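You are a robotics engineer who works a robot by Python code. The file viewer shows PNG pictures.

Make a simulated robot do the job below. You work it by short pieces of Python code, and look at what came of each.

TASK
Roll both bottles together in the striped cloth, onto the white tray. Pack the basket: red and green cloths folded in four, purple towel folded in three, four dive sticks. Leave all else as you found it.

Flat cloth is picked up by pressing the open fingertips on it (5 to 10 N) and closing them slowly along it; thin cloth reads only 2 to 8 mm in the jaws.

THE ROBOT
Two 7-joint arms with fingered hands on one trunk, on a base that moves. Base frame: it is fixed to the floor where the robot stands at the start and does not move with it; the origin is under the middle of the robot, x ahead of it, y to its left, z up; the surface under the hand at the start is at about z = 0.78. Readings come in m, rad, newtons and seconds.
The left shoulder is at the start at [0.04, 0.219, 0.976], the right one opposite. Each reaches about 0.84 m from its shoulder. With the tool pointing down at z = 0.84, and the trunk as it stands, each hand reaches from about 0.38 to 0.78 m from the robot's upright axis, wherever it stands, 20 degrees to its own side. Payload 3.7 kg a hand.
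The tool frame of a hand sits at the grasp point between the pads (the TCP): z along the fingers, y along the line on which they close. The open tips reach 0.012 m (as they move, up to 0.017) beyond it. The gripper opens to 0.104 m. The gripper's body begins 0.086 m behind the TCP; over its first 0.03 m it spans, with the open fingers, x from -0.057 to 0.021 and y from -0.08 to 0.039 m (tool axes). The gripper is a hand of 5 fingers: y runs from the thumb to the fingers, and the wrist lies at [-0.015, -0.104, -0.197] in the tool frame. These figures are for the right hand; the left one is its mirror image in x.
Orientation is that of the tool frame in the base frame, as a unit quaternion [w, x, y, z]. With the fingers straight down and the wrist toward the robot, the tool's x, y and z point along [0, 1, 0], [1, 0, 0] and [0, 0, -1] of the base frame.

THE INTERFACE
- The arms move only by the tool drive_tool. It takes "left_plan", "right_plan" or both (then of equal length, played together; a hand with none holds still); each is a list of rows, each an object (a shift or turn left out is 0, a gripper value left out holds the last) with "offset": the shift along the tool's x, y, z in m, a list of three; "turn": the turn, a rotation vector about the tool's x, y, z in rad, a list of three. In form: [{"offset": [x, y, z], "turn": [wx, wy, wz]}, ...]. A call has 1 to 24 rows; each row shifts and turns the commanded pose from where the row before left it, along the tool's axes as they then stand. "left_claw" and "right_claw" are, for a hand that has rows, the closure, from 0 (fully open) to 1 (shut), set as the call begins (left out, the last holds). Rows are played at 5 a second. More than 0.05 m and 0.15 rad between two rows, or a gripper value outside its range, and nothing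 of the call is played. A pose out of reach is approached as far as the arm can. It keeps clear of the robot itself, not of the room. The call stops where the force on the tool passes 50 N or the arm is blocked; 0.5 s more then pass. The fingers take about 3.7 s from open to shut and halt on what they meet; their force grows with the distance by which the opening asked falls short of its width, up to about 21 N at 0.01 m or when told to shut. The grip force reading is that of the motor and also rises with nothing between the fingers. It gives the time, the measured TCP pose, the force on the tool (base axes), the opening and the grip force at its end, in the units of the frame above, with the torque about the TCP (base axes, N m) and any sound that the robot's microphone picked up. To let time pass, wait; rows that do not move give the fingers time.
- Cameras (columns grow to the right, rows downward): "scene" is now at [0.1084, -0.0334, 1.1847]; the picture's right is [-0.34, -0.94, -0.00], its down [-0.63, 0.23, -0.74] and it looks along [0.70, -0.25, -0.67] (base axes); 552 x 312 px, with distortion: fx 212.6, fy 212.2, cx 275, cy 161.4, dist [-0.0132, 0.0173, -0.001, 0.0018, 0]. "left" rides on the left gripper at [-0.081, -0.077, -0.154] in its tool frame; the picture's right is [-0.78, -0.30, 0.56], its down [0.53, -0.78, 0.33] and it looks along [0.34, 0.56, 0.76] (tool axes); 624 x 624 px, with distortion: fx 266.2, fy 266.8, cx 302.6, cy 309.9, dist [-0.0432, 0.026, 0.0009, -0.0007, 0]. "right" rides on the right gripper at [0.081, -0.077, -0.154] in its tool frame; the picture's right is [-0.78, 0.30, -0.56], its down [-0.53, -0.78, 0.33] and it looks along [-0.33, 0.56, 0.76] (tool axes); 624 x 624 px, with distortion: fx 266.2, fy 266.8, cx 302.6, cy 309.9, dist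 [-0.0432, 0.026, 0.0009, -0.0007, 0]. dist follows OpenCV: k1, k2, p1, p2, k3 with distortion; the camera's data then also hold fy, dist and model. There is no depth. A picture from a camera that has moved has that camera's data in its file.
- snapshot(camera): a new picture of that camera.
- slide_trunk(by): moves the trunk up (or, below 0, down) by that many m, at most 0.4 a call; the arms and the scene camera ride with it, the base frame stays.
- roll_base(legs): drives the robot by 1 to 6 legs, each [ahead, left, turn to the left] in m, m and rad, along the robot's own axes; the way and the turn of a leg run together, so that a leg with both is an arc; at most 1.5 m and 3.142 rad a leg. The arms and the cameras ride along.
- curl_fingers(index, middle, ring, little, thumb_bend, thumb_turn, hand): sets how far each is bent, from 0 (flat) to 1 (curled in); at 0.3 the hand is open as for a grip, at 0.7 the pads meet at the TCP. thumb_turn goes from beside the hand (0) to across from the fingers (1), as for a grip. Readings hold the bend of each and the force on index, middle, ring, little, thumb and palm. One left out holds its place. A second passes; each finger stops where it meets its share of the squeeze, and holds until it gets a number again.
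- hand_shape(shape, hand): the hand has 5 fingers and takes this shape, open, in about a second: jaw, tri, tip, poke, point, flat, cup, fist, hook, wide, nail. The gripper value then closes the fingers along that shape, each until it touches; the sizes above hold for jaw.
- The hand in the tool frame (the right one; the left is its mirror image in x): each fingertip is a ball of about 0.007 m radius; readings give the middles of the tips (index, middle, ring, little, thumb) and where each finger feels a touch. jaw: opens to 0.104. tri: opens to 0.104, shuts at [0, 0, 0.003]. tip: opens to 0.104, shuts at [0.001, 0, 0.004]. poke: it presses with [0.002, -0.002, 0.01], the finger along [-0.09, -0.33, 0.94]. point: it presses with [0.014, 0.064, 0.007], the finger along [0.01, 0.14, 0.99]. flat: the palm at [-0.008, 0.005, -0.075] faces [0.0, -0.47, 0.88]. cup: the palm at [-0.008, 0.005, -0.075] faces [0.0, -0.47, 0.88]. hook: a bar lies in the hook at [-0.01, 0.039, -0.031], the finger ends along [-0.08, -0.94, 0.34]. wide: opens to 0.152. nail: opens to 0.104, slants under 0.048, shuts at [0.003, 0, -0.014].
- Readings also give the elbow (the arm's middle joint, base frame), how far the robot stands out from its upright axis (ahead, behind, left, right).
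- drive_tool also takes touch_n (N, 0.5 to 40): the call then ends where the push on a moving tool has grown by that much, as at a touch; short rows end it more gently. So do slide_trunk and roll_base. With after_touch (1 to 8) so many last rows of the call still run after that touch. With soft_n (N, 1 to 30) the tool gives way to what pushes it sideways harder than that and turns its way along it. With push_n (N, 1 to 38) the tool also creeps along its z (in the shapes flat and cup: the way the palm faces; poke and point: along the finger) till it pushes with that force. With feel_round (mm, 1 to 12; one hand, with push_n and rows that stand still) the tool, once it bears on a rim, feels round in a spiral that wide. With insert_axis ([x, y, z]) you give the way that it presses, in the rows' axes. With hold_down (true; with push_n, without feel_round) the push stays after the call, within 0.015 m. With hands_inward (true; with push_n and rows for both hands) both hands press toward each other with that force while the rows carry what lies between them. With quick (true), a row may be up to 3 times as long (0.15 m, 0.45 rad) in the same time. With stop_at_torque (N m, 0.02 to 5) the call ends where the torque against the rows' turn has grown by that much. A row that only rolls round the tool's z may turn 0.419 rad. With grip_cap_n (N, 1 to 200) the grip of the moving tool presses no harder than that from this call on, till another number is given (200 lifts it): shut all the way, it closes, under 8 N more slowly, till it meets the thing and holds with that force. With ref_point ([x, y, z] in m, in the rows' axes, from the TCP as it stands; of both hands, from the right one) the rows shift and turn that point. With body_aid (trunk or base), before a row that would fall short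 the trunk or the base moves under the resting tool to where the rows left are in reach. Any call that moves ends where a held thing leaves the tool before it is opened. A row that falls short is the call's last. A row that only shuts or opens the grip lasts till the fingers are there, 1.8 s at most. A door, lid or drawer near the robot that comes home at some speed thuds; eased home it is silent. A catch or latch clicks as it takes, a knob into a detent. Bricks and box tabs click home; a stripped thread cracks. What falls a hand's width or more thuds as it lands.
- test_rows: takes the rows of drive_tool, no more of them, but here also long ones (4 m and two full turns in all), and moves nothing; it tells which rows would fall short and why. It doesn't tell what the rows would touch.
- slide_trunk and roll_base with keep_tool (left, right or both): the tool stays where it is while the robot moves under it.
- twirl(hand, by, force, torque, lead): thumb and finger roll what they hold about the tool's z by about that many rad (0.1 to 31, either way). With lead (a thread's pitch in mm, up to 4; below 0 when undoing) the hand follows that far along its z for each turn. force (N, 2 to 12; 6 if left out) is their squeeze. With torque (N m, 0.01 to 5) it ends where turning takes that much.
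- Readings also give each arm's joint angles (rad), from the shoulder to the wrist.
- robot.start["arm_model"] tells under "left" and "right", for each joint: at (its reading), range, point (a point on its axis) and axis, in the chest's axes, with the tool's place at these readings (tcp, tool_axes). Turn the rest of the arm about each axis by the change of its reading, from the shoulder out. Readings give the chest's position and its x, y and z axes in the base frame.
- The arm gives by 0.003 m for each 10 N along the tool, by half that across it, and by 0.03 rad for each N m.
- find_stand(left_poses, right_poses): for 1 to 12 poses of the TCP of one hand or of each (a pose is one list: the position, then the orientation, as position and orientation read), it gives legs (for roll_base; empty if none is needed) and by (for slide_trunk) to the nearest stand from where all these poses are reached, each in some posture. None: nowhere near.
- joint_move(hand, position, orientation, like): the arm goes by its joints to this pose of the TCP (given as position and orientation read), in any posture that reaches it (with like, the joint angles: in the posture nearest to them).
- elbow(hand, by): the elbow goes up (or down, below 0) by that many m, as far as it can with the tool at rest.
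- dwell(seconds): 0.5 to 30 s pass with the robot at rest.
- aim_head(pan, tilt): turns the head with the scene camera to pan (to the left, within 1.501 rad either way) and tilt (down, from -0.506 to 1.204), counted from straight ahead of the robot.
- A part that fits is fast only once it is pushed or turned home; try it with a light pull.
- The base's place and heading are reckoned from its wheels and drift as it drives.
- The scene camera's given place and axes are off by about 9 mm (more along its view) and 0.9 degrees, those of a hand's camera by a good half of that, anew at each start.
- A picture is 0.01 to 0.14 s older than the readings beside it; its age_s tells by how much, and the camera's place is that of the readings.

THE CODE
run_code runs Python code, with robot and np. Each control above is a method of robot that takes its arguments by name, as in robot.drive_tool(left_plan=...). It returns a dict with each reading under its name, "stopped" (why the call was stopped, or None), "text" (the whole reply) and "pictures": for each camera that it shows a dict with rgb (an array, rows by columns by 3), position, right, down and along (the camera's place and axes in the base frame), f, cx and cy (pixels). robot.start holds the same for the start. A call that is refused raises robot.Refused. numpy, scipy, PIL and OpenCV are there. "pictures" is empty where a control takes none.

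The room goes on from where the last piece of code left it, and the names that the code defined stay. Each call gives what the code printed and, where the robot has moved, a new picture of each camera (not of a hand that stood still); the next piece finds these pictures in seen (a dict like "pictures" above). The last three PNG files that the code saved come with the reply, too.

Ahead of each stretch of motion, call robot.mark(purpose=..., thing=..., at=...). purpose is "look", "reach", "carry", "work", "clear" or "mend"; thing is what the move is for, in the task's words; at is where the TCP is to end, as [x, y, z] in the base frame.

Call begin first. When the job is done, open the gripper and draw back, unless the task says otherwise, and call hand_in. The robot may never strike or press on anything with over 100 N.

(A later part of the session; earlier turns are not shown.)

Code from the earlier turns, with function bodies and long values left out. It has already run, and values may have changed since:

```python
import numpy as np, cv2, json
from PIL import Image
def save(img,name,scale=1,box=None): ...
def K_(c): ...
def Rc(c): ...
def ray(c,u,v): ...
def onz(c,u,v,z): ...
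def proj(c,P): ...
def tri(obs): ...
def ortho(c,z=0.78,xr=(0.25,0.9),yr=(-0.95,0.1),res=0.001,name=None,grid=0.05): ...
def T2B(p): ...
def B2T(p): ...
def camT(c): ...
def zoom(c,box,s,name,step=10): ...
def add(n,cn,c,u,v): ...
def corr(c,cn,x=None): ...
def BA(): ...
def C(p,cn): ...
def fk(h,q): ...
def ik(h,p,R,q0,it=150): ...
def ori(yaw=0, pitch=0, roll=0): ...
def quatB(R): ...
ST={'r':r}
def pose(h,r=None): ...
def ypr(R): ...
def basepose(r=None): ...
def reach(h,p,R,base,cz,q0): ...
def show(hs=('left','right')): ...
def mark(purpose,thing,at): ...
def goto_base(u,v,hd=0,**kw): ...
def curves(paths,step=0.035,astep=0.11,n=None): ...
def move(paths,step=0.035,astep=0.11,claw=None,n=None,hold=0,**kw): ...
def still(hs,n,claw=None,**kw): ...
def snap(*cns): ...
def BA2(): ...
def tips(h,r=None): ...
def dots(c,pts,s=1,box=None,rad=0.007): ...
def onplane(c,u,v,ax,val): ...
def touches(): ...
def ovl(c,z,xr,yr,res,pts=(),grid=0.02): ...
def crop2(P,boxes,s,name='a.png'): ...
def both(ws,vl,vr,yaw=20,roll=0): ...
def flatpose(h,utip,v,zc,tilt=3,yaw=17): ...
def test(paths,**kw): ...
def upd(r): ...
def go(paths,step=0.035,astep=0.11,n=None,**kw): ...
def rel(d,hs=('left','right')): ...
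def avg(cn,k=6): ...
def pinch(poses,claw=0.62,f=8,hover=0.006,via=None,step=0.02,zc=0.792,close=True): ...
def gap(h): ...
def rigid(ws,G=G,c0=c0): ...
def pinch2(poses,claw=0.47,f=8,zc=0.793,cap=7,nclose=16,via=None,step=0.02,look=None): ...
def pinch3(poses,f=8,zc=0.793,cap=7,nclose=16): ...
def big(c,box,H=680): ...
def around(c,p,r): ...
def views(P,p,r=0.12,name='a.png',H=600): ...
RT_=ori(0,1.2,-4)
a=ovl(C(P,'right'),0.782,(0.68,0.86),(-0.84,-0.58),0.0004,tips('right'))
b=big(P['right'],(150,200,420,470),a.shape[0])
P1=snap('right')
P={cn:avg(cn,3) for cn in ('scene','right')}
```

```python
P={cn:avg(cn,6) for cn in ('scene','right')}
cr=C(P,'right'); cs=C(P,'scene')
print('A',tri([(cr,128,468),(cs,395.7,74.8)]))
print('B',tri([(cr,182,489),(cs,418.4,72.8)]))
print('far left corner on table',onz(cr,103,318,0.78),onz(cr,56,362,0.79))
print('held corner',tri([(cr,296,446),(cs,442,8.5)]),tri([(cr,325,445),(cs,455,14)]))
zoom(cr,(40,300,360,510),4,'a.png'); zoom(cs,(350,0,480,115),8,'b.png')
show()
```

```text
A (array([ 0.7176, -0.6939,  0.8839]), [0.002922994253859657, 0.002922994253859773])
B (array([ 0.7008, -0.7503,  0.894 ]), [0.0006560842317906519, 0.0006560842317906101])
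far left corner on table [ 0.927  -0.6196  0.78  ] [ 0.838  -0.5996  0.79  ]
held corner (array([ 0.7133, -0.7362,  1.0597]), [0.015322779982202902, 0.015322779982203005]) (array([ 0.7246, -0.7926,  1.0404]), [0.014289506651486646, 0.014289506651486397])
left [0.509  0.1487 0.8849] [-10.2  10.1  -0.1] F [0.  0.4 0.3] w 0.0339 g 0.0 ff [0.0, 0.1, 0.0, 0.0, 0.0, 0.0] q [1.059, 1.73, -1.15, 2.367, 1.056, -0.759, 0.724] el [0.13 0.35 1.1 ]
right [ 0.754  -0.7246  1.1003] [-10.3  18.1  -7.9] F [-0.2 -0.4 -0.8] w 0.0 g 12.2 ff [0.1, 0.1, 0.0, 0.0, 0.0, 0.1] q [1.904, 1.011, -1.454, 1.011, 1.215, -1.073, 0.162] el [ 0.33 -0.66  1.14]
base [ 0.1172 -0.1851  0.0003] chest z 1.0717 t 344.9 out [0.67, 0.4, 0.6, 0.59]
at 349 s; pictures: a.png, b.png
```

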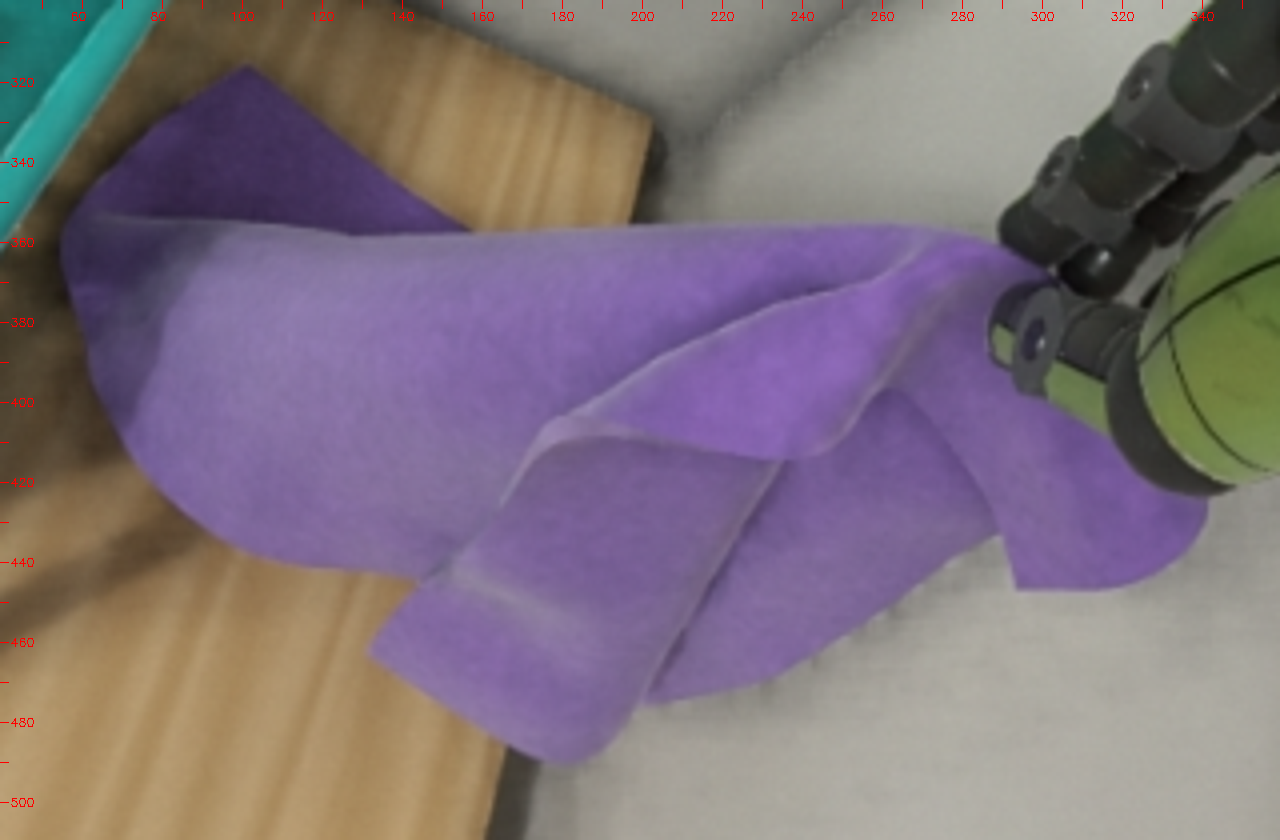

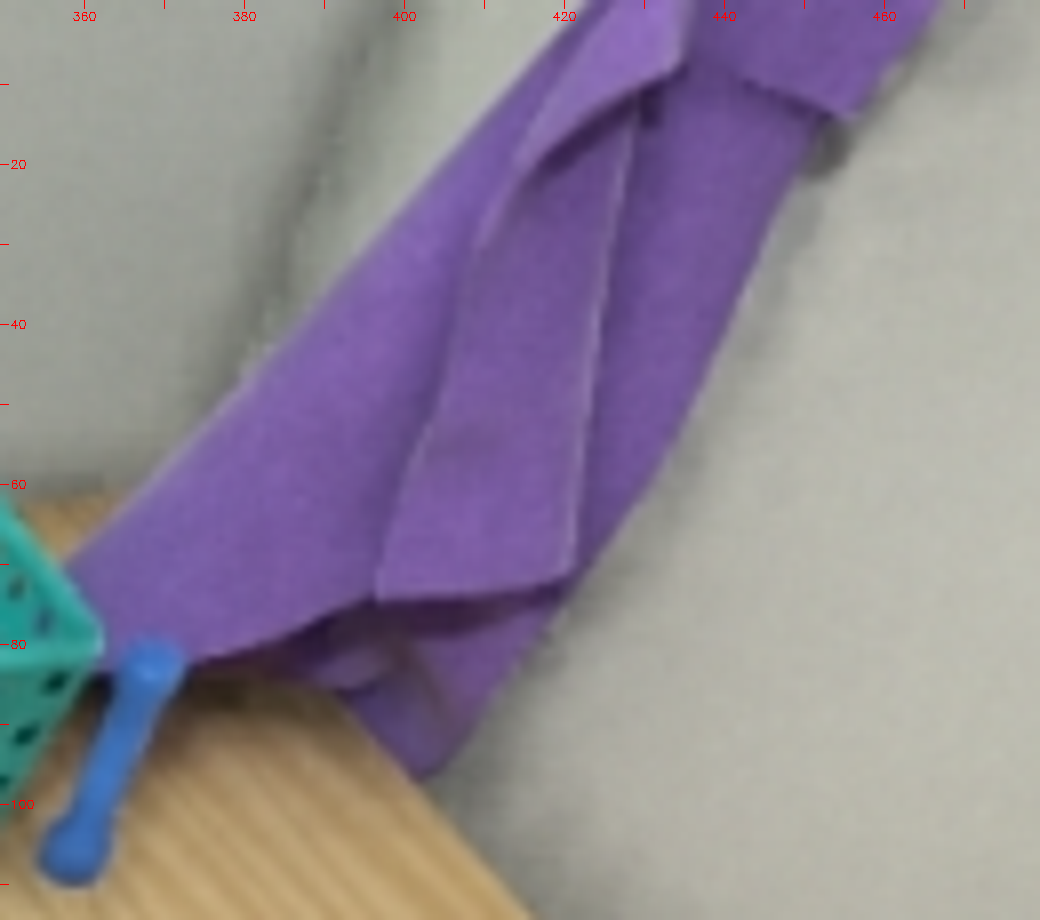

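```python
mark('carry','purple towel',[0.60,-0.33,1.21])
upd(robot.slide_trunk(by=0.105))
go({'right':[([0.742,-0.722,1.255],ori(-10,22,-8)),([0.66,-0.705,1.275],ori(-8,26,-6))]},step=0.022)
P1=snap('scene','right')
Image.fromarray(np.hstack([big(P1['right'],(50,150,450,624),700),big(P1['scene'],(330,0,552,180),700)])).save('a.png')
show(['right']); print(gap('right'))
```

```text
right [ 0.6589 -0.7045  1.2761] [-8.  26.1 -6. ] F [ 0.4 -0.3 -0.8] w 0.0 g 12.3 ff [0.0, 0.0, 0.0, 0.1, 0.0, 0.0] q [2.016, 1.292, -1.346, 1.473, 1.21, -1.204, 0.278] el [ 0.25 -0.7   1.23]
base [ 0.1172 -0.1851  0.0003] chest z 1.1774 t 352.6 out [0.57, 0.33, 0.6, 0.58]
0.0152
at 353 s; pictures: scene, right, left, a.png
```

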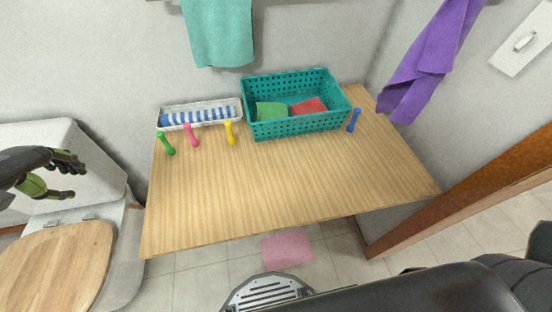

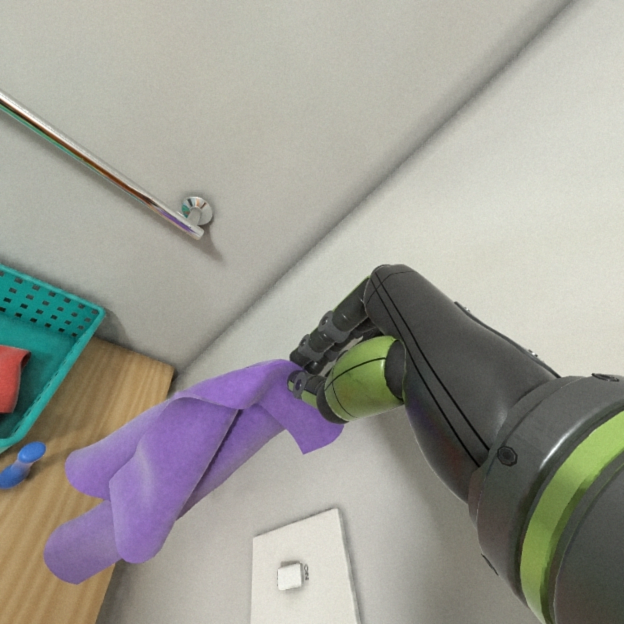

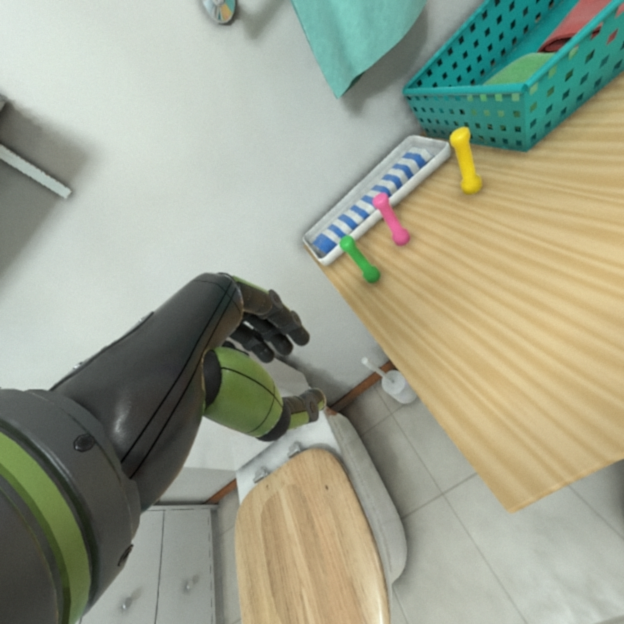

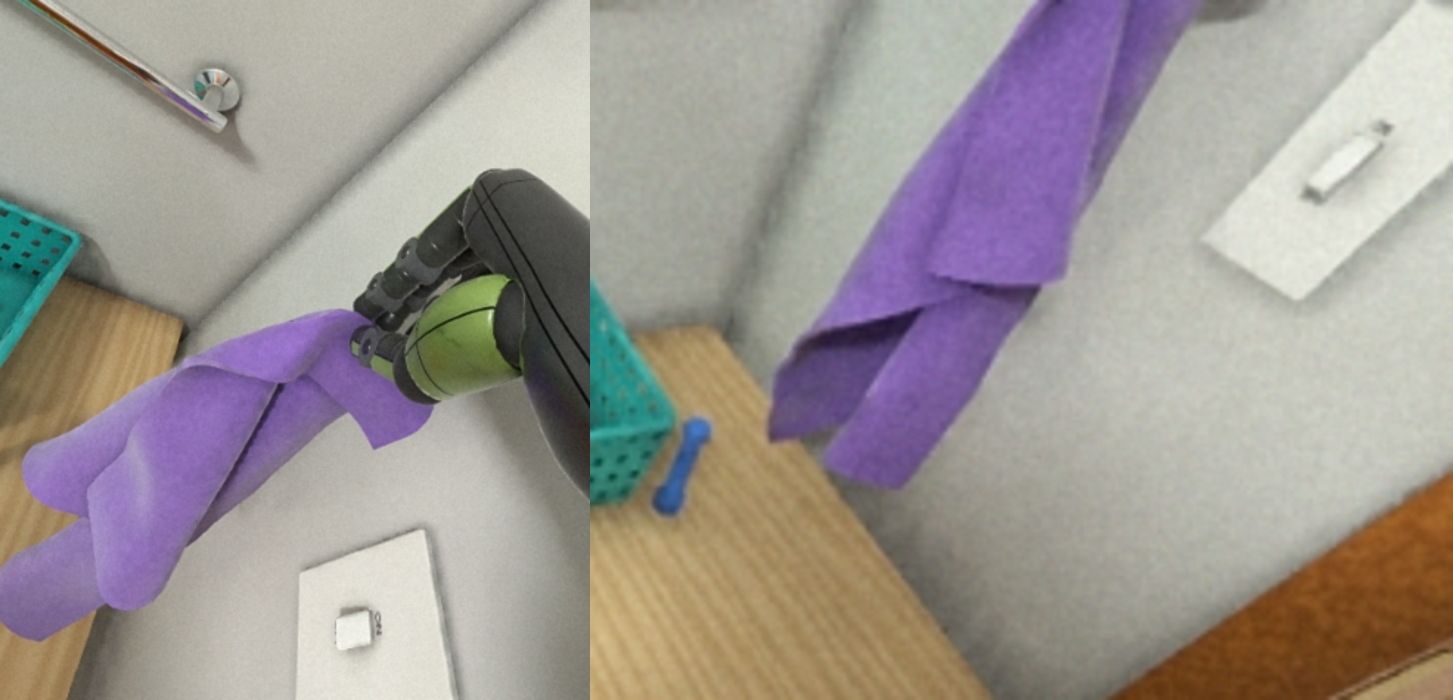

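```python
cr=C(P1,'right'); cs=C(P1,'scene')
print('A',tri([(cr,110,483),(cs,438,70)]),'B',tri([(cr,140,562),(cs,452,72)]))
print('far left',tri([(cr,66,465),(cs,385,88)]),'far right',tri([(cr,45,545),(cs,390.5,120)]))
qL=ST['r']['left_joint angles']
for yaw,pit,roll in [(0,0,-75),(20,0,-75),(40,0,-75),(-20,0,-75),(20,0,-55),(0,0,-55)]:
    for p in ([0.55,-0.13,1.03],[0.55,-0.30,1.04]):
        q,e,el,wr=reach('left',p,ori(yaw,pit,roll),basepose(),1.177,qL); print(yaw,pit,roll,p,np.round(q,2),round(e,4),el.round(2),wr.round(2))
print(robot.start['arm_model']['left']['range'])
```

```text
A (array([ 0.6107, -0.6701,  1.0829]), [0.02060487958912494, 0.02060487958912495]) B (array([ 0.5778, -0.7019,  1.0832]), [0.0019811269164298033, 0.001981126916429727])
far left (array([ 0.6707, -0.6339,  0.9844]), [0.0012688329947021472, 0.0012688329947021819]) far right (array([ 0.6232, -0.6657,  0.8972]), [0.000509922026011219, 0.0005099220260114662])
0 0 -75 [0.55, -0.13, 1.03] [ 0.72  1.06 -1.    2.21  0.76 -0.29  1.8 ] 0.0001 [0.28 0.3  1.06] [0.45 0.06 1.07]
0 0 -75 [0.55, -0.3, 1.04] [ 0.79  0.46 -1.09  2.11  0.3  -0.73  2.06] 0.0 [0.37 0.16 0.98] [ 0.45 -0.11  1.08]
20 0 -75 [0.55, -0.13, 1.03] [ 0.7   0.99 -1.1   2.42 -0.08 -0.79  2.58] 0.0 [0.28 0.29 1.04] [0.39 0.02 1.07]
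20 0 -75 [0.55, -0.3, 1.04] [ 0.78  0.32 -1.23  2.2  -0.18 -1.2   2.41] 0.0001 [0.38 0.12 0.96] [ 0.39 -0.15  1.08]
40 0 -75 [0.55, -0.13, 1.03] [ 0.76  0.75 -1.29  2.48 -0.34 -1.42  2.69] 0.0018 [0.33 0.24 1.  ] [ 0.35 -0.05  1.07]
40 0 -75 [0.55, -0.3, 1.04] [ 0.82  0.11 -1.38  2.13 -0.45 -1.68  2.56] 0.0001 [0.39 0.05 0.96] [ 0.35 -0.22  1.08]
-20 0 -75 [0.55, -0.13, 1.03] [ 0.87  0.99 -1.05  1.92  2.24 -0.49  0.33] 0.0 [0.31 0.29 1.06] [0.52 0.09 1.07]
-20 0 -75 [0.55, -0.3, 1.04] [ 0.95  0.52 -1.14  1.88  1.26 -0.44  1.24] 0.0 [0.39 0.18 1.02] [ 0.52 -0.08  1.08]
20 0 -55 [0.55, -0.13, 1.03] [ 0.99  0.91 -1.14  2.45  0.4  -1.16  2.22] 0.0 [0.33 0.27 1.07] [ 0.39 -0.01  1.13]
20 0 -55 [0.55, -0.3, 1.04] [ 1.06  0.24 -1.26  2.17  0.2  -1.54  2.25] 0.0 [0.43 0.09 1.03] [ 0.39 -0.18  1.14]
0 0 -55 [0.55, -0.13, 1.03] [ 1.    1.03 -1.09  2.28  0.88 -0.72  1.68] 0.0 [0.31 0.3  1.09] [0.45 0.04 1.13]
0 0 -55 [0.55, -0.3, 1.04] [ 1.04  0.4  -1.15  2.11  0.52 -1.12  1.91] 0.0 [0.42 0.14 1.03] [ 0.45 -0.13  1.14]
[[-1.15192, 2.96706], [-0.40143, 2.56563], [-2.56563, 2.56563], [0.03491, 2.51327], [-2.86234, 2.86234], [-2.00713, 2.00713], [-3.00197, 3.00197]]
at 353 s; pictures: none, as the robot has not moved
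```

```python
mark('carry','purple towel',[0.61,-0.35,1.25])
go({'right':[([0.612,-0.665,1.277],ori(-5,26,-4)),([0.60,-0.52,1.265],ori(0,24,0)),([0.61,-0.35,1.25],ori(6,22,0))],
    'left':[([0.515,0.13,0.995],ori(-9,9,-7)),([0.535,0.02,1.02],ori(-5,5,-33)),([0.555,-0.11,1.05],ori(0,0,-62))]},step=0.028,claw={'left':0.6})
upd(robot.aim_head(pan=-0.3,tilt=0.62))
show(); print(gap('right'))
P={cn:avg(cn,5) for cn in ('scene','left','right')}
views(P,np.array([0.60,-0.34,1.05]),0.2,H=620)
```

```text
left [ 0.5562 -0.108   1.0491] [  0.3   0.  -61.8] F [ 0.5 -0.1  0. ] w 0.0405 g 0.0 ff [0.0, 0.1, 0.0, 0.0, 0.0, 0.1] q [0.972, 1.136, -1.068, 2.253, 1.009, -0.531, 1.627] el [0.28 0.31 1.1 ]
right [ 0.6105 -0.3501  1.2495] [ 5.8 22.   0.1] F [-0.4 -0.2 -0.9] w 0.0 g 12.4 ff [0.0, 0.0, 0.0, 0.0, 0.1, 0.0] q [2.075, 0.887, -1.393, 2.028, 1.215, -1.426, 1.07] el [ 0.34 -0.64  1.29]
base [ 0.1172 -0.1851  0.0003] chest z 1.1782 t 357.8 out [0.53, 0.33, 0.57, 0.52]
0.0158
at 358 s; pictures: scene, right, left, a.png
```

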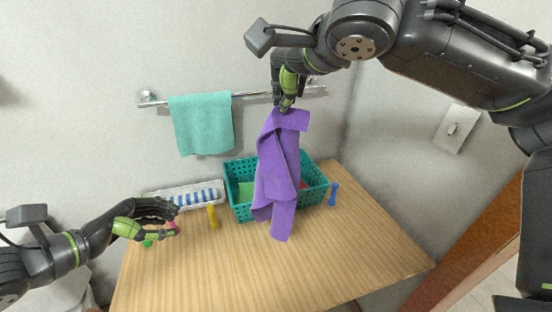

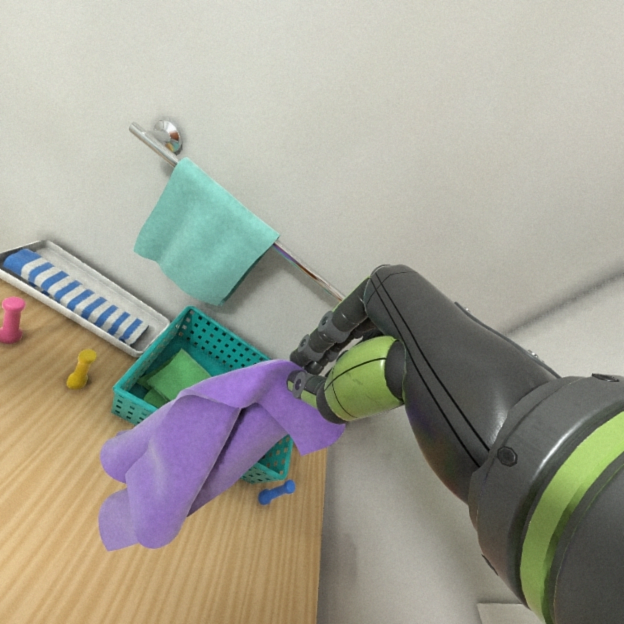

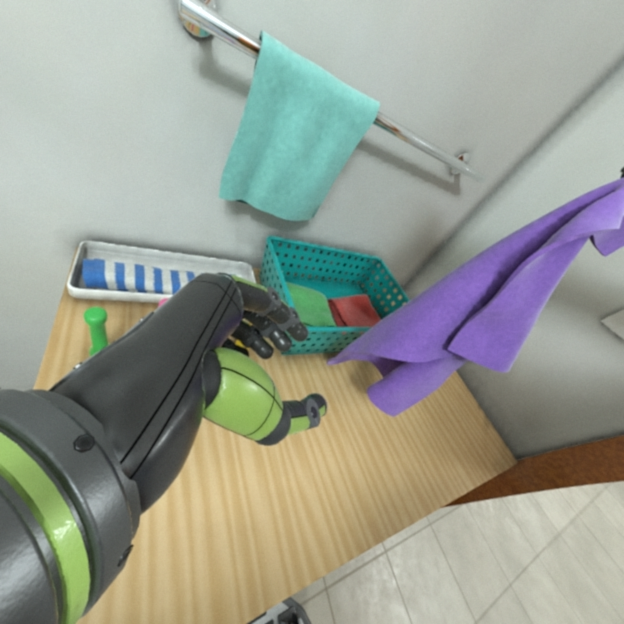

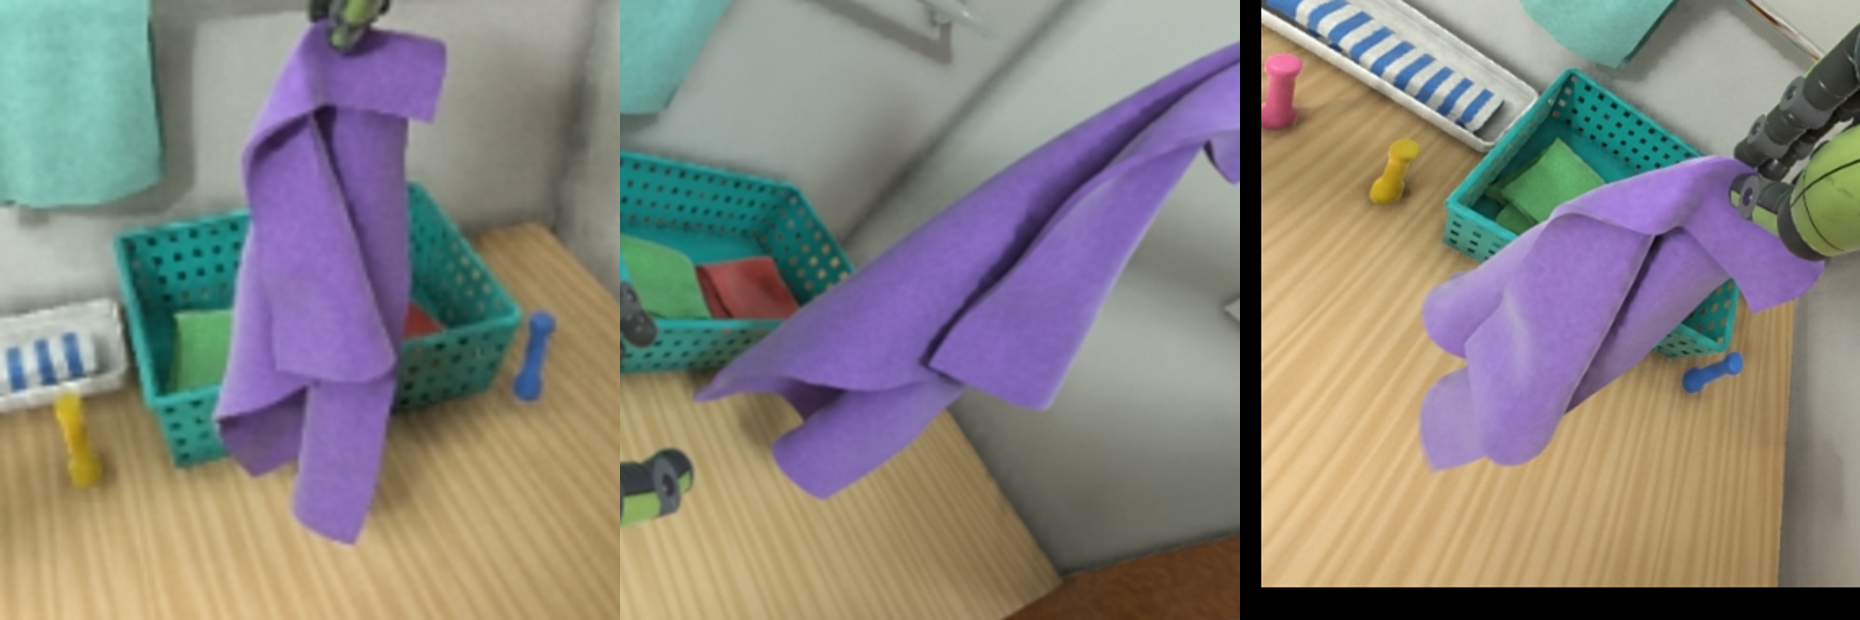

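```python
P={cn:avg(cn,8) for cn in ('scene','left','right')}
cl,cr,cs=C(P,'left'),C(P,'right'),C(P,'scene')
def enh(c,g=1.0):
    d=dict(c); x=np.asarray(c['rgb'],float); y=x.mean(2); y=(y-60)*2.4; d['rgb']=np.clip(np.dstack([y,y,y]),0,255); return d
zoom(enh(cs),(240,100,320,250),7,'a.png',step=5); zoom(enh(cl),(380,170,624,420),4,'b.png'); zoom(enh(cr),(90,350,350,560),4,'c.png')
```

```text
at 362 s; pictures: a.png, b.png, c.png
```

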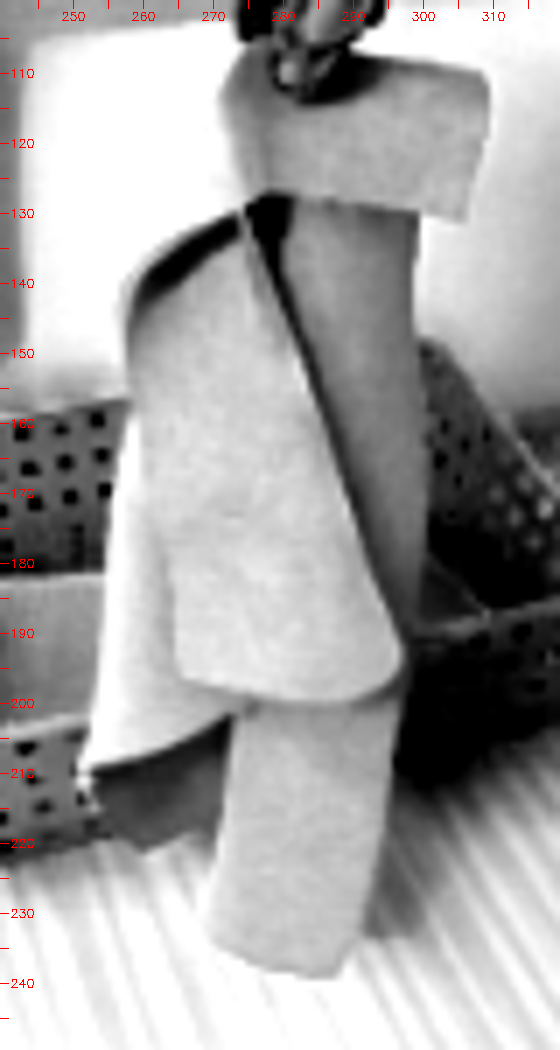

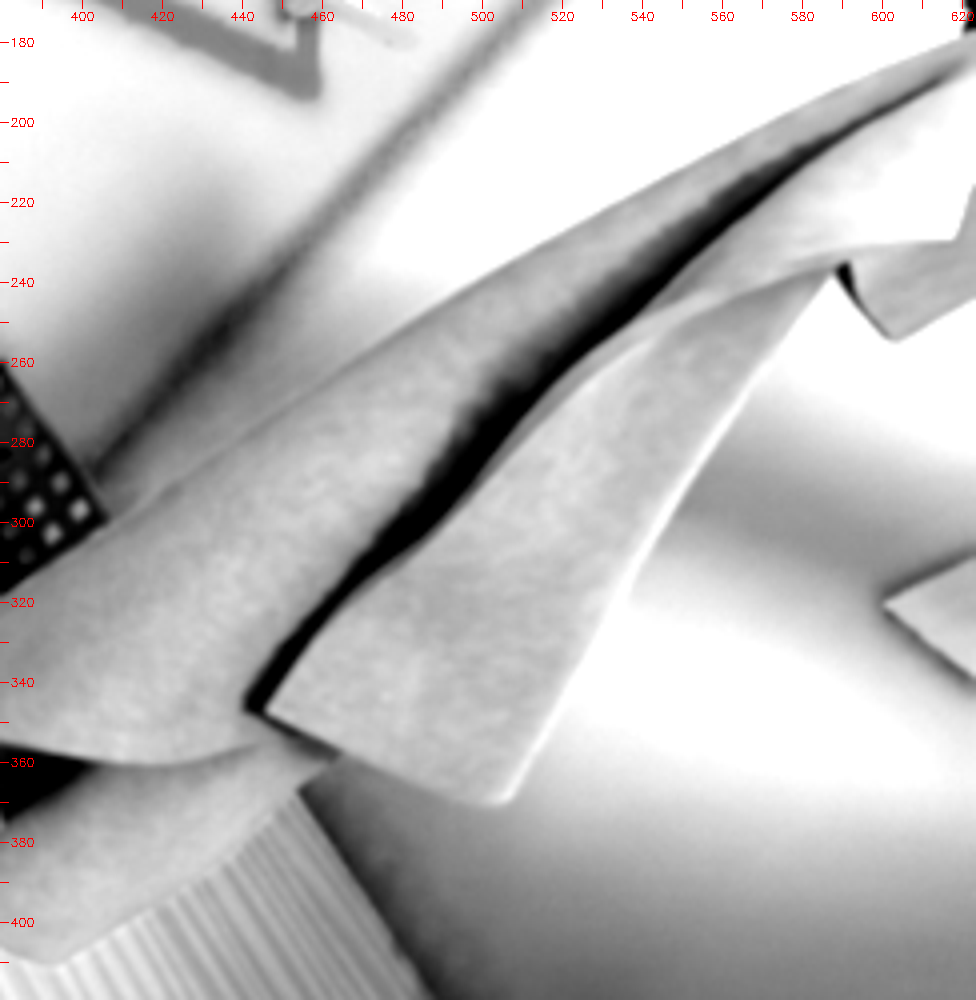

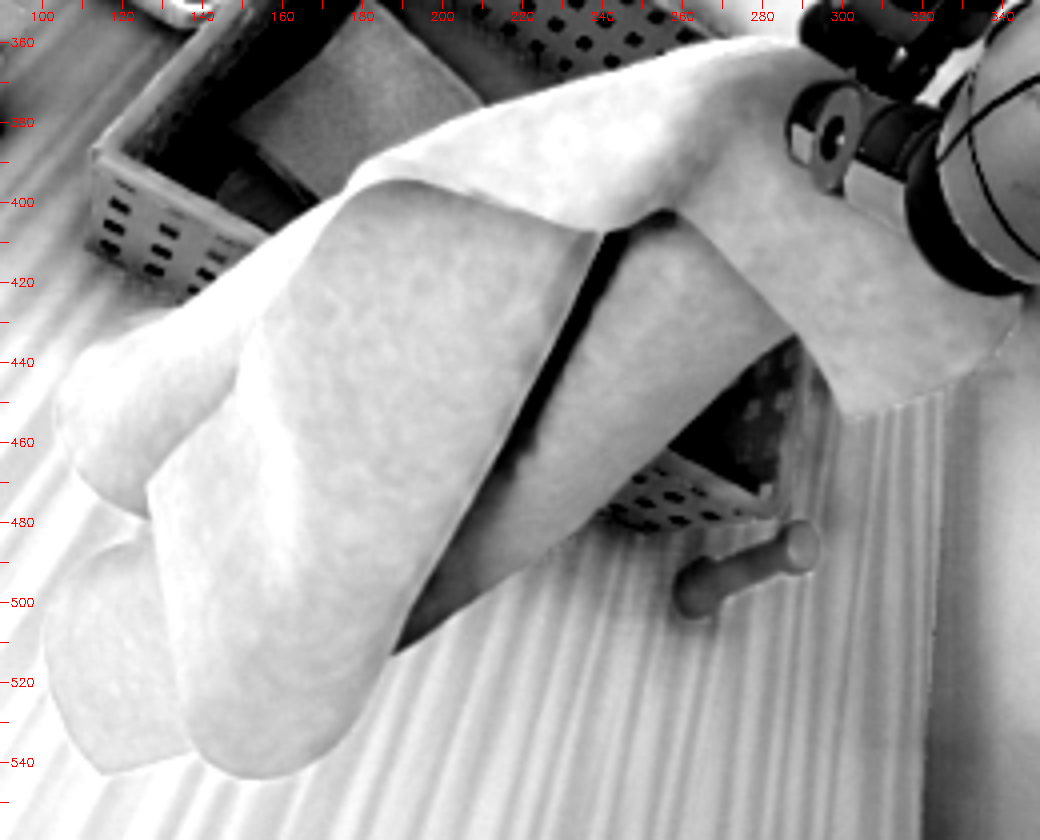

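```python
def dens(pl,n=200):
    pl=np.array(pl,float); s=np.r_[0,np.cumsum(np.linalg.norm(np.diff(pl,axis=0),axis=1))]; t=np.linspace(0,s[-1],n)
    return np.stack([np.interp(t,s,pl[:,0]),np.interp(t,s,pl[:,1])],1)
def curve3(c1,pts1,c2,pl2):
    D=dens(pl2); out=[]
    for p in pts1:
        best=min((tri([(c1,*p),(c2,*q)]) for q in D),key=lambda r:r[1][0]); out.append(best[0]); print(p,best[0],round(best[1][0],4))
    return np.array(out)
print('A',tri([(cl,445.5,347.5),(cs,265,196),(cr,126,471)]),tri([(cl,445.5,347.5),(cs,265,196)]))
print('B',tri([(cl,505,370),(cs,290,199.5)]),tri([(cl,505,370),(cr,150,543)]))
print('held corner',tri([(cl,603,254),(cs,306,131),(cr,301,453)]))
print('top edge'); E=curve3(cl,[(456,332),(468,317),(485,303),(500,286),(520,265),(545,247)],cs,[(265,196),(264.5,182),(261,170),(259,158),(258,146),(262,138),(274,130)])
print('bottom edge flap'); F=curve3(cl,[(460,356),(475,363),(490,368)],cr,[(126,471),(129,490),(133,515),(137,535),(145,543),(160,543)])
print('cone edge'); Gc=curve3(cl,[(385,357),(400,359),(420,361),(440,357)],cs,[(251.5,210),(258,208.5),(265,206),(272,202),(276,200)])
print('lowest',tri([(cl,393,416),(cs,287,239),(cr,115,543)]),tri([(cl,329,363),(cs,260,221.5)]))
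```

```text
A (array([ 0.5687, -0.3055,  1.045 ]), [0.0009326541392698801, 0.0007637848637694337, 0.0014529520098883054]) (array([ 0.5682, -0.3061,  1.0448]), [0.0003347001216546514, 0.000334700121654484])
B (array([ 0.5253, -0.3505,  1.0638]), [0.000708859144958441, 0.000708859144958372]) (array([ 0.5271, -0.3519,  1.064 ]), [0.0011636728241469663, 0.0011636728241470817])
held corner (array([ 0.5854, -0.4022,  1.1888]), [0.00031829923683224936, 0.0005126400675515889, 0.0005682893078049193])
top edge
(456, 332) [ 0.576  -0.3081  1.0643] 0.0002
(468, 317) [ 0.5811 -0.3078  1.0847] 0.0
(485, 303) [ 0.5809 -0.3034  1.1083] 0.0001
(500, 286) [ 0.5846 -0.3016  1.1289] 0.0
(520, 265) [ 0.5887 -0.3009  1.1527] 0.0001
(545, 247) [ 0.5888 -0.3031  1.1741] 0.0
bottom edge flap
(460, 356) [ 0.5551 -0.319   1.0466] 0.0
(475, 363) [ 0.543  -0.3297  1.0512] 0.0001
(490, 368) [ 0.5327 -0.3386  1.0576] 0.0
cone edge
(385, 357) [ 0.5957 -0.2848  0.9774] 0.0
(400, 359) [ 0.5847 -0.2936  0.9904] 0.0
(420, 361) [ 0.5715 -0.304   1.0078] 0.0
(440, 357) [ 0.5682 -0.3256  1.0212] 0.0
lowest (array([ 0.5474, -0.3561,  0.8818]), [0.005839312681358511, 0.002861299735530543, 0.004917199362500259]) (array([ 0.6659, -0.3096,  0.8329]), [0.00035196350524489714, 0.00035196350524498436])
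at 362 s; pictures: none, as the robot has not moved
```

```python
mark('work','purple towel',[0.535,-0.40,1.105])
go({'right':[([0.60,-0.357,1.20],ori(6,20,0)),([0.568,-0.38,1.15],ori(6,16,0)),([0.535,-0.40,1.105],ori(6,12,0))],
    'left':[([0.545,-0.12,1.025],ori(0,0,-64)),([0.52,-0.15,0.985],ori(0,0,-67)),([0.50,-0.18,0.95],ori(0,0,-70))]},step=0.018,hold=1)
show(); print(gap('right'))
P={cn:avg(cn,6) for cn in ('scene','left','right')}
views(P,np.array([0.54,-0.37,0.94]),0.17,H=620)
```

```text
left [ 0.4997 -0.1805  0.9499] [ -0.1  -0.3 -70.2] F [ 0.3  0.1 -0.2] w 0.0405 g 0.1 ff [0.1, 0.0, 0.1, 0.0, 0.1, 0.0] q [0.4, 0.871, -0.941, 2.262, 0.344, -0.443, 1.859] el [0.25 0.27 0.98]
right [ 0.5348 -0.4014  1.1051] [ 6.4 11.9 -0.2] F [-0.3 -0.3 -0.6] w 0.0 g 12.0 ff [0.1, 0.0, 0.1, 0.0, 0.0, 0.1] q [1.887, 1.215, -1.48, 2.403, 1.169, -1.36, 1.131] el [ 0.28 -0.7   1.22]
base [ 0.1172 -0.1851  0.0003] chest z 1.1777 t 364.7 out [0.46, 0.33, 0.52, 0.57]
0.0152
at 365 s; pictures: scene, right, left, a.png
```

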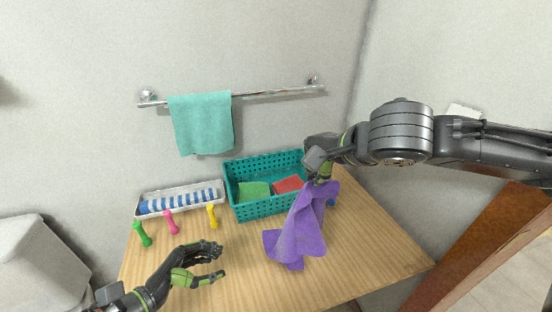

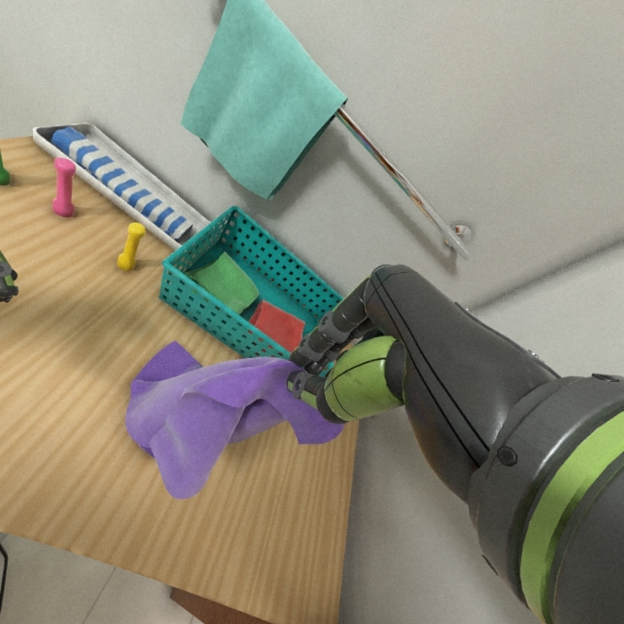

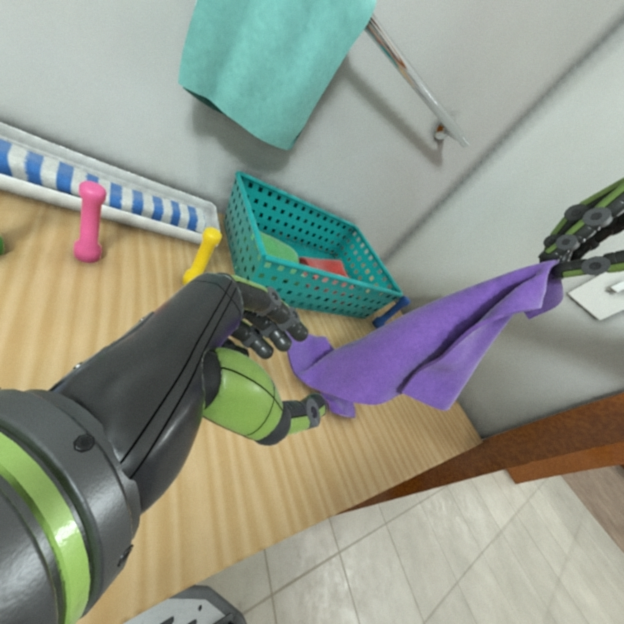

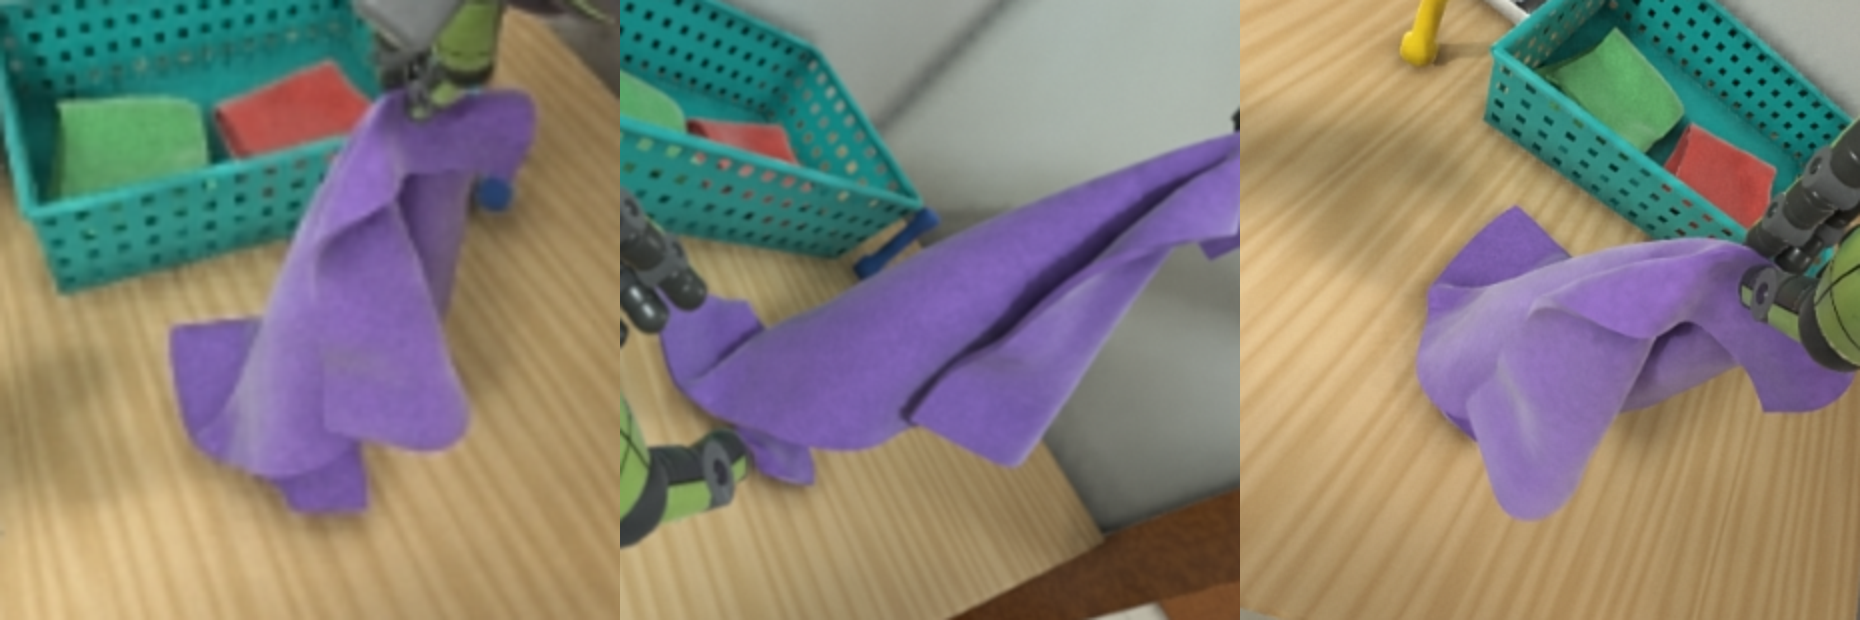

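```python
P={cn:avg(cn,8) for cn in ('scene','left','right')}
cl,cr,cs=C(P,'left'),C(P,'right'),C(P,'scene')
def enh(c,k=2.2,m=110):
    d=dict(c); x=np.asarray(c['rgb'],float); y=x.mean(2); y=(y-m)*k+128; d['rgb']=np.clip(np.dstack([y,y,y]),0,255); return d
zoom(enh(cs),(255,170,345,280),9,'a.png',step=5); zoom(enh(cl),(280,240,580,430),4,'b.png'); zoom(enh(cr,2.2,140),(110,330,350,510),5,'c.png')
```

```text
at 368 s; pictures: a.png, b.png, c.png
```

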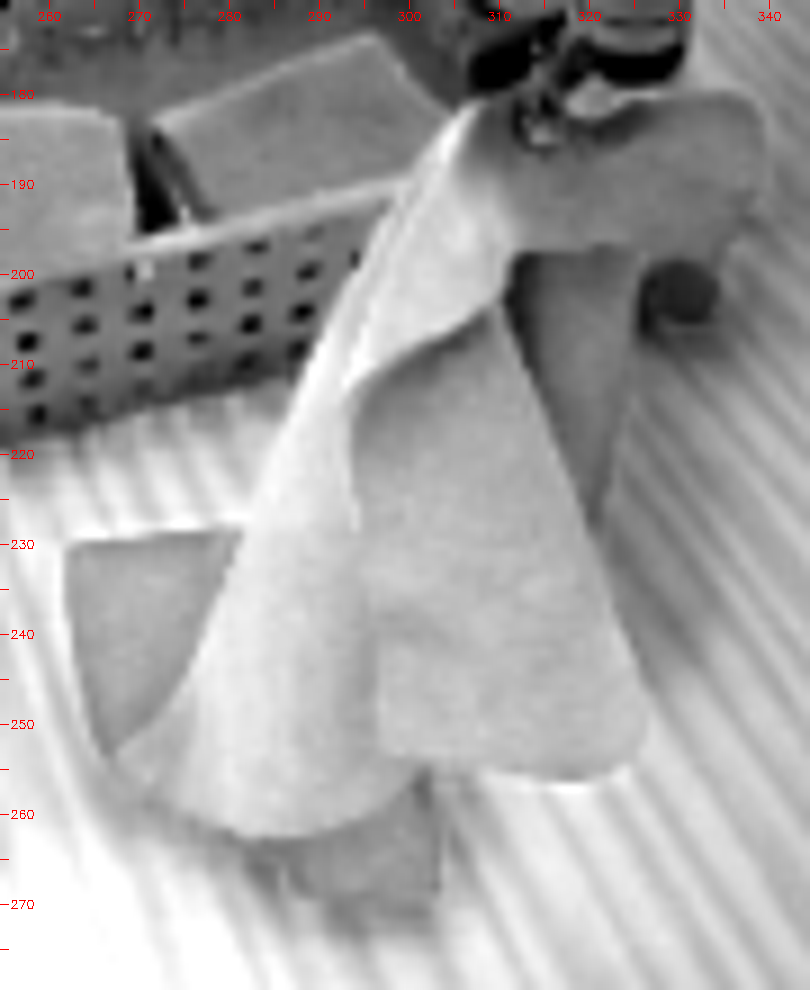

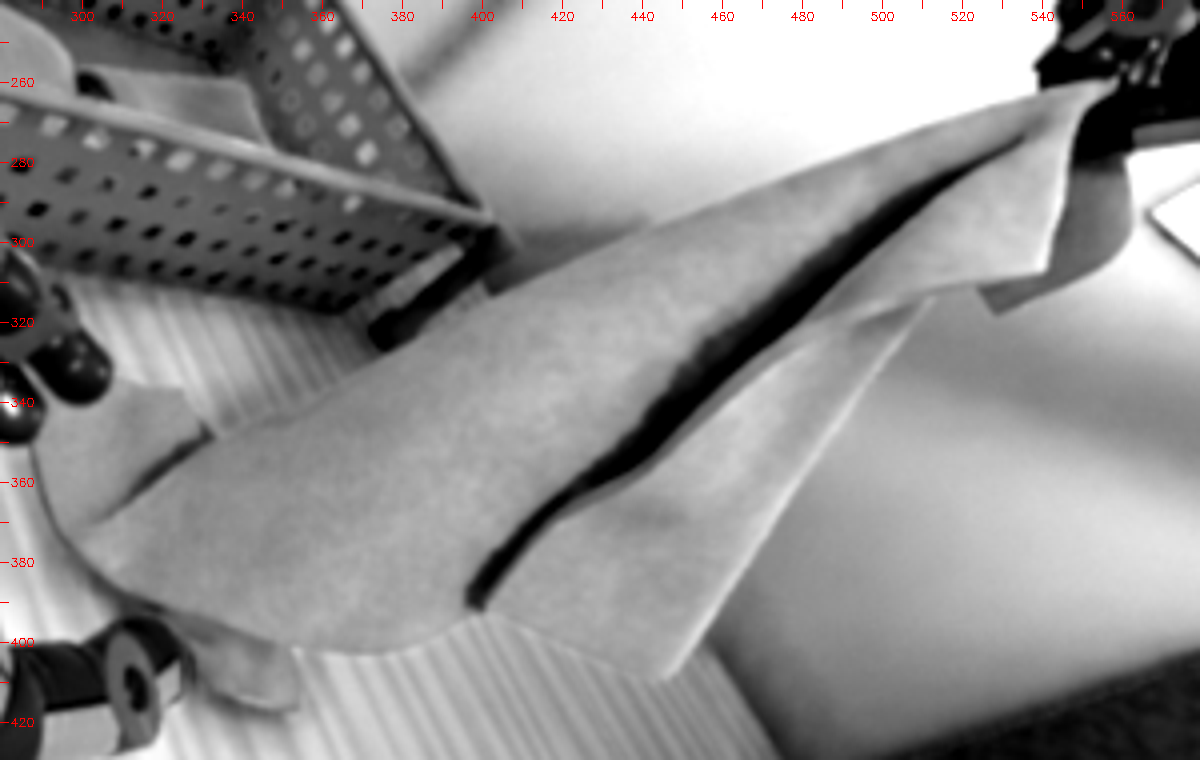

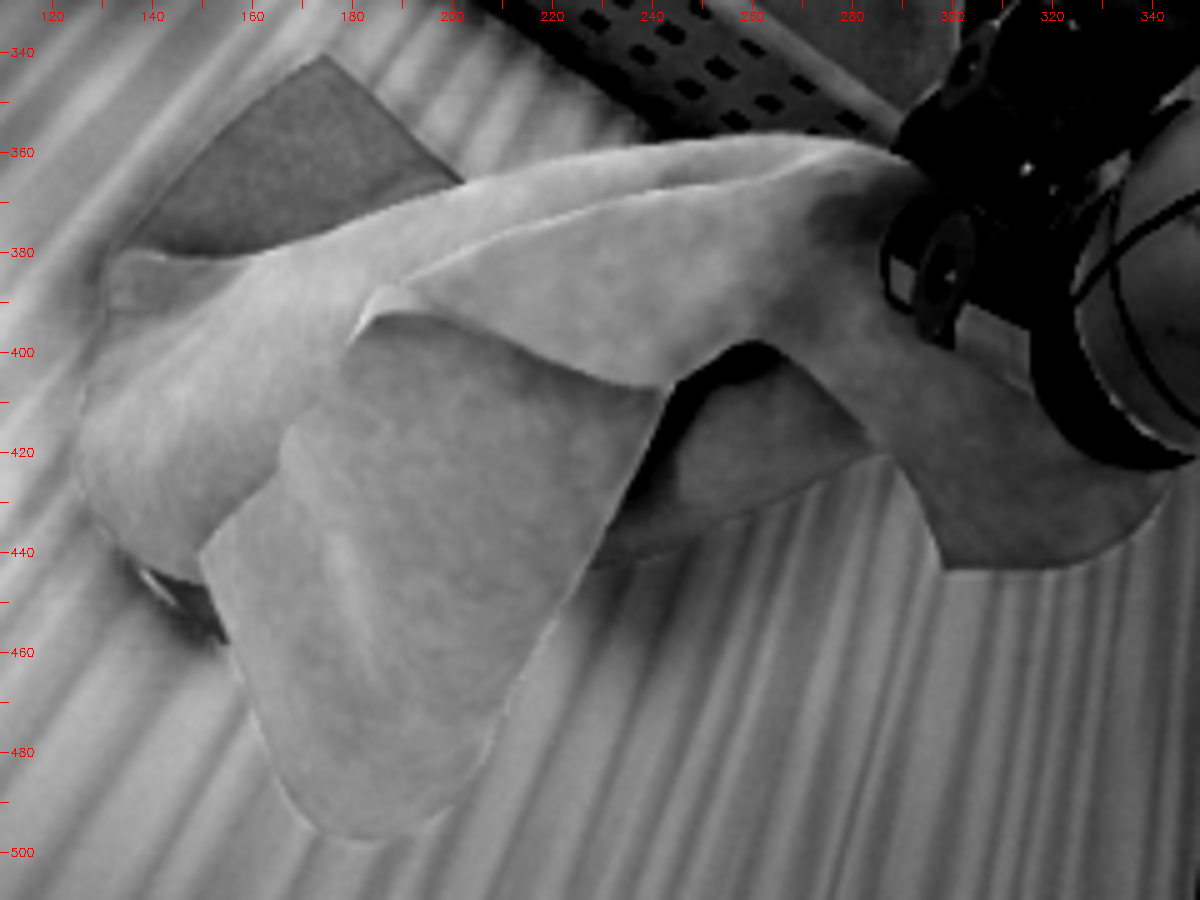

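```python
A=tri([(cl,401,392),(cs,296.5,253),(cr,149.5,440)]); print('A',A); A=A[0]
print('B',tri([(cl,446,409),(cr,182,497)]),tri([(cl,446,409),(cs,319,256)]))
print('top edge'); E=curve3(cl,[(409,380),(419,369),(436,360),(450,348),(468,331),(485,319)],cr,[(149.5,440),(157,432),(165,424),(166,417),(172,410),(179,399),(185,393),(195,392.5),(215,400)])
print('top edge s'); E2=curve3(cl,[(409,380),(419,369),(436,360),(450,348),(468,331)],cs,[(296.5,253),(296.5,240),(295,230),(293.5,220),(294,213),(302,207)])
print('bottom edge flap'); F=curve3(cl,[(413,397),(425,402),(437,407)],cr,[(149.5,440),(155,458),(161,476),(167,490),(174,496),(185,497)])
print('cone edge'); Gc=curve3(cl,[(302,383),(320,393),(340,398),(360,402),(378,402),(394,395)],cs,[(267,254),(272,259),(280,262),(288,262),(295,259.5),(300,255.5),(305,252)])
print('far left',onz(cr,174,341,0.78),'far right',onz(cs,303.5,269,0.78),onz(cl,353,415,0.78))
apex=np.array([0.535,-0.395,1.098])
import matplotlib
```

```text
A (array([ 0.4899, -0.3627,  0.9044]), [0.0008325047003332819, 0.00044846463516746553, 0.0007273733499949603])
B (array([ 0.4581, -0.4193,  0.9172]), [0.0007963696524630936, 0.0007963696524630289]) (array([ 0.4563, -0.404 ,  0.9246]), [0.00040140185152684704, 0.0004014018515267389])
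top edge
(409, 380) [ 0.4965 -0.3632  0.9213] 0.0
(419, 369) [ 0.5012 -0.3633  0.9395] 0.0001
(436, 360) [ 0.4988 -0.3583  0.9646] 0.0
(450, 348) [ 0.5015 -0.3568  0.9851] 0.0001
(468, 331) [ 0.5058 -0.3548  1.0103] 0.0001
(485, 319) [ 0.5071 -0.3597  1.0281] 0.0011
top edge s
(409, 380) [ 0.4967 -0.3639  0.921 ] 0.0001
(419, 369) [ 0.5017 -0.3648  0.9388] 0.0
(436, 360) [ 0.4994 -0.3607  0.9637] 0.0001
(450, 348) [ 0.5017 -0.358   0.9846] 0.0
(468, 331) [ 0.5059 -0.3552  1.0101] 0.0
bottom edge flap
(413, 397) [ 0.48   -0.3754  0.9085] 0.0001
(425, 402) [ 0.4706 -0.3861  0.9138] 0.0
(437, 407) [ 0.4614 -0.3978  0.9185] 0.0
cone edge
(302, 383) [ 0.5591 -0.3165  0.7869] 0.0
(320, 393) [ 0.536  -0.3314  0.8015] 0.0
(340, 398) [ 0.5175 -0.3427  0.8247] 0.0
(360, 402) [ 0.5    -0.3456  0.8532] 0.0004
(378, 402) [ 0.4829 -0.3207  0.8973] 0.0
(394, 395) [ 0.4755 -0.2958  0.9361] 0.0
far left [ 0.6656 -0.3119  0.78  ] far right [ 0.504  -0.3976  0.78  ] [ 0.5039 -0.4056  0.78  ]
Traceback (most recent call last):
  File "code118", line 10, in <module>
    import matplotlib
ModuleNotFoundError: No module named 'matplotlib'
at 368 s; pictures: none, as the robot has not moved
```

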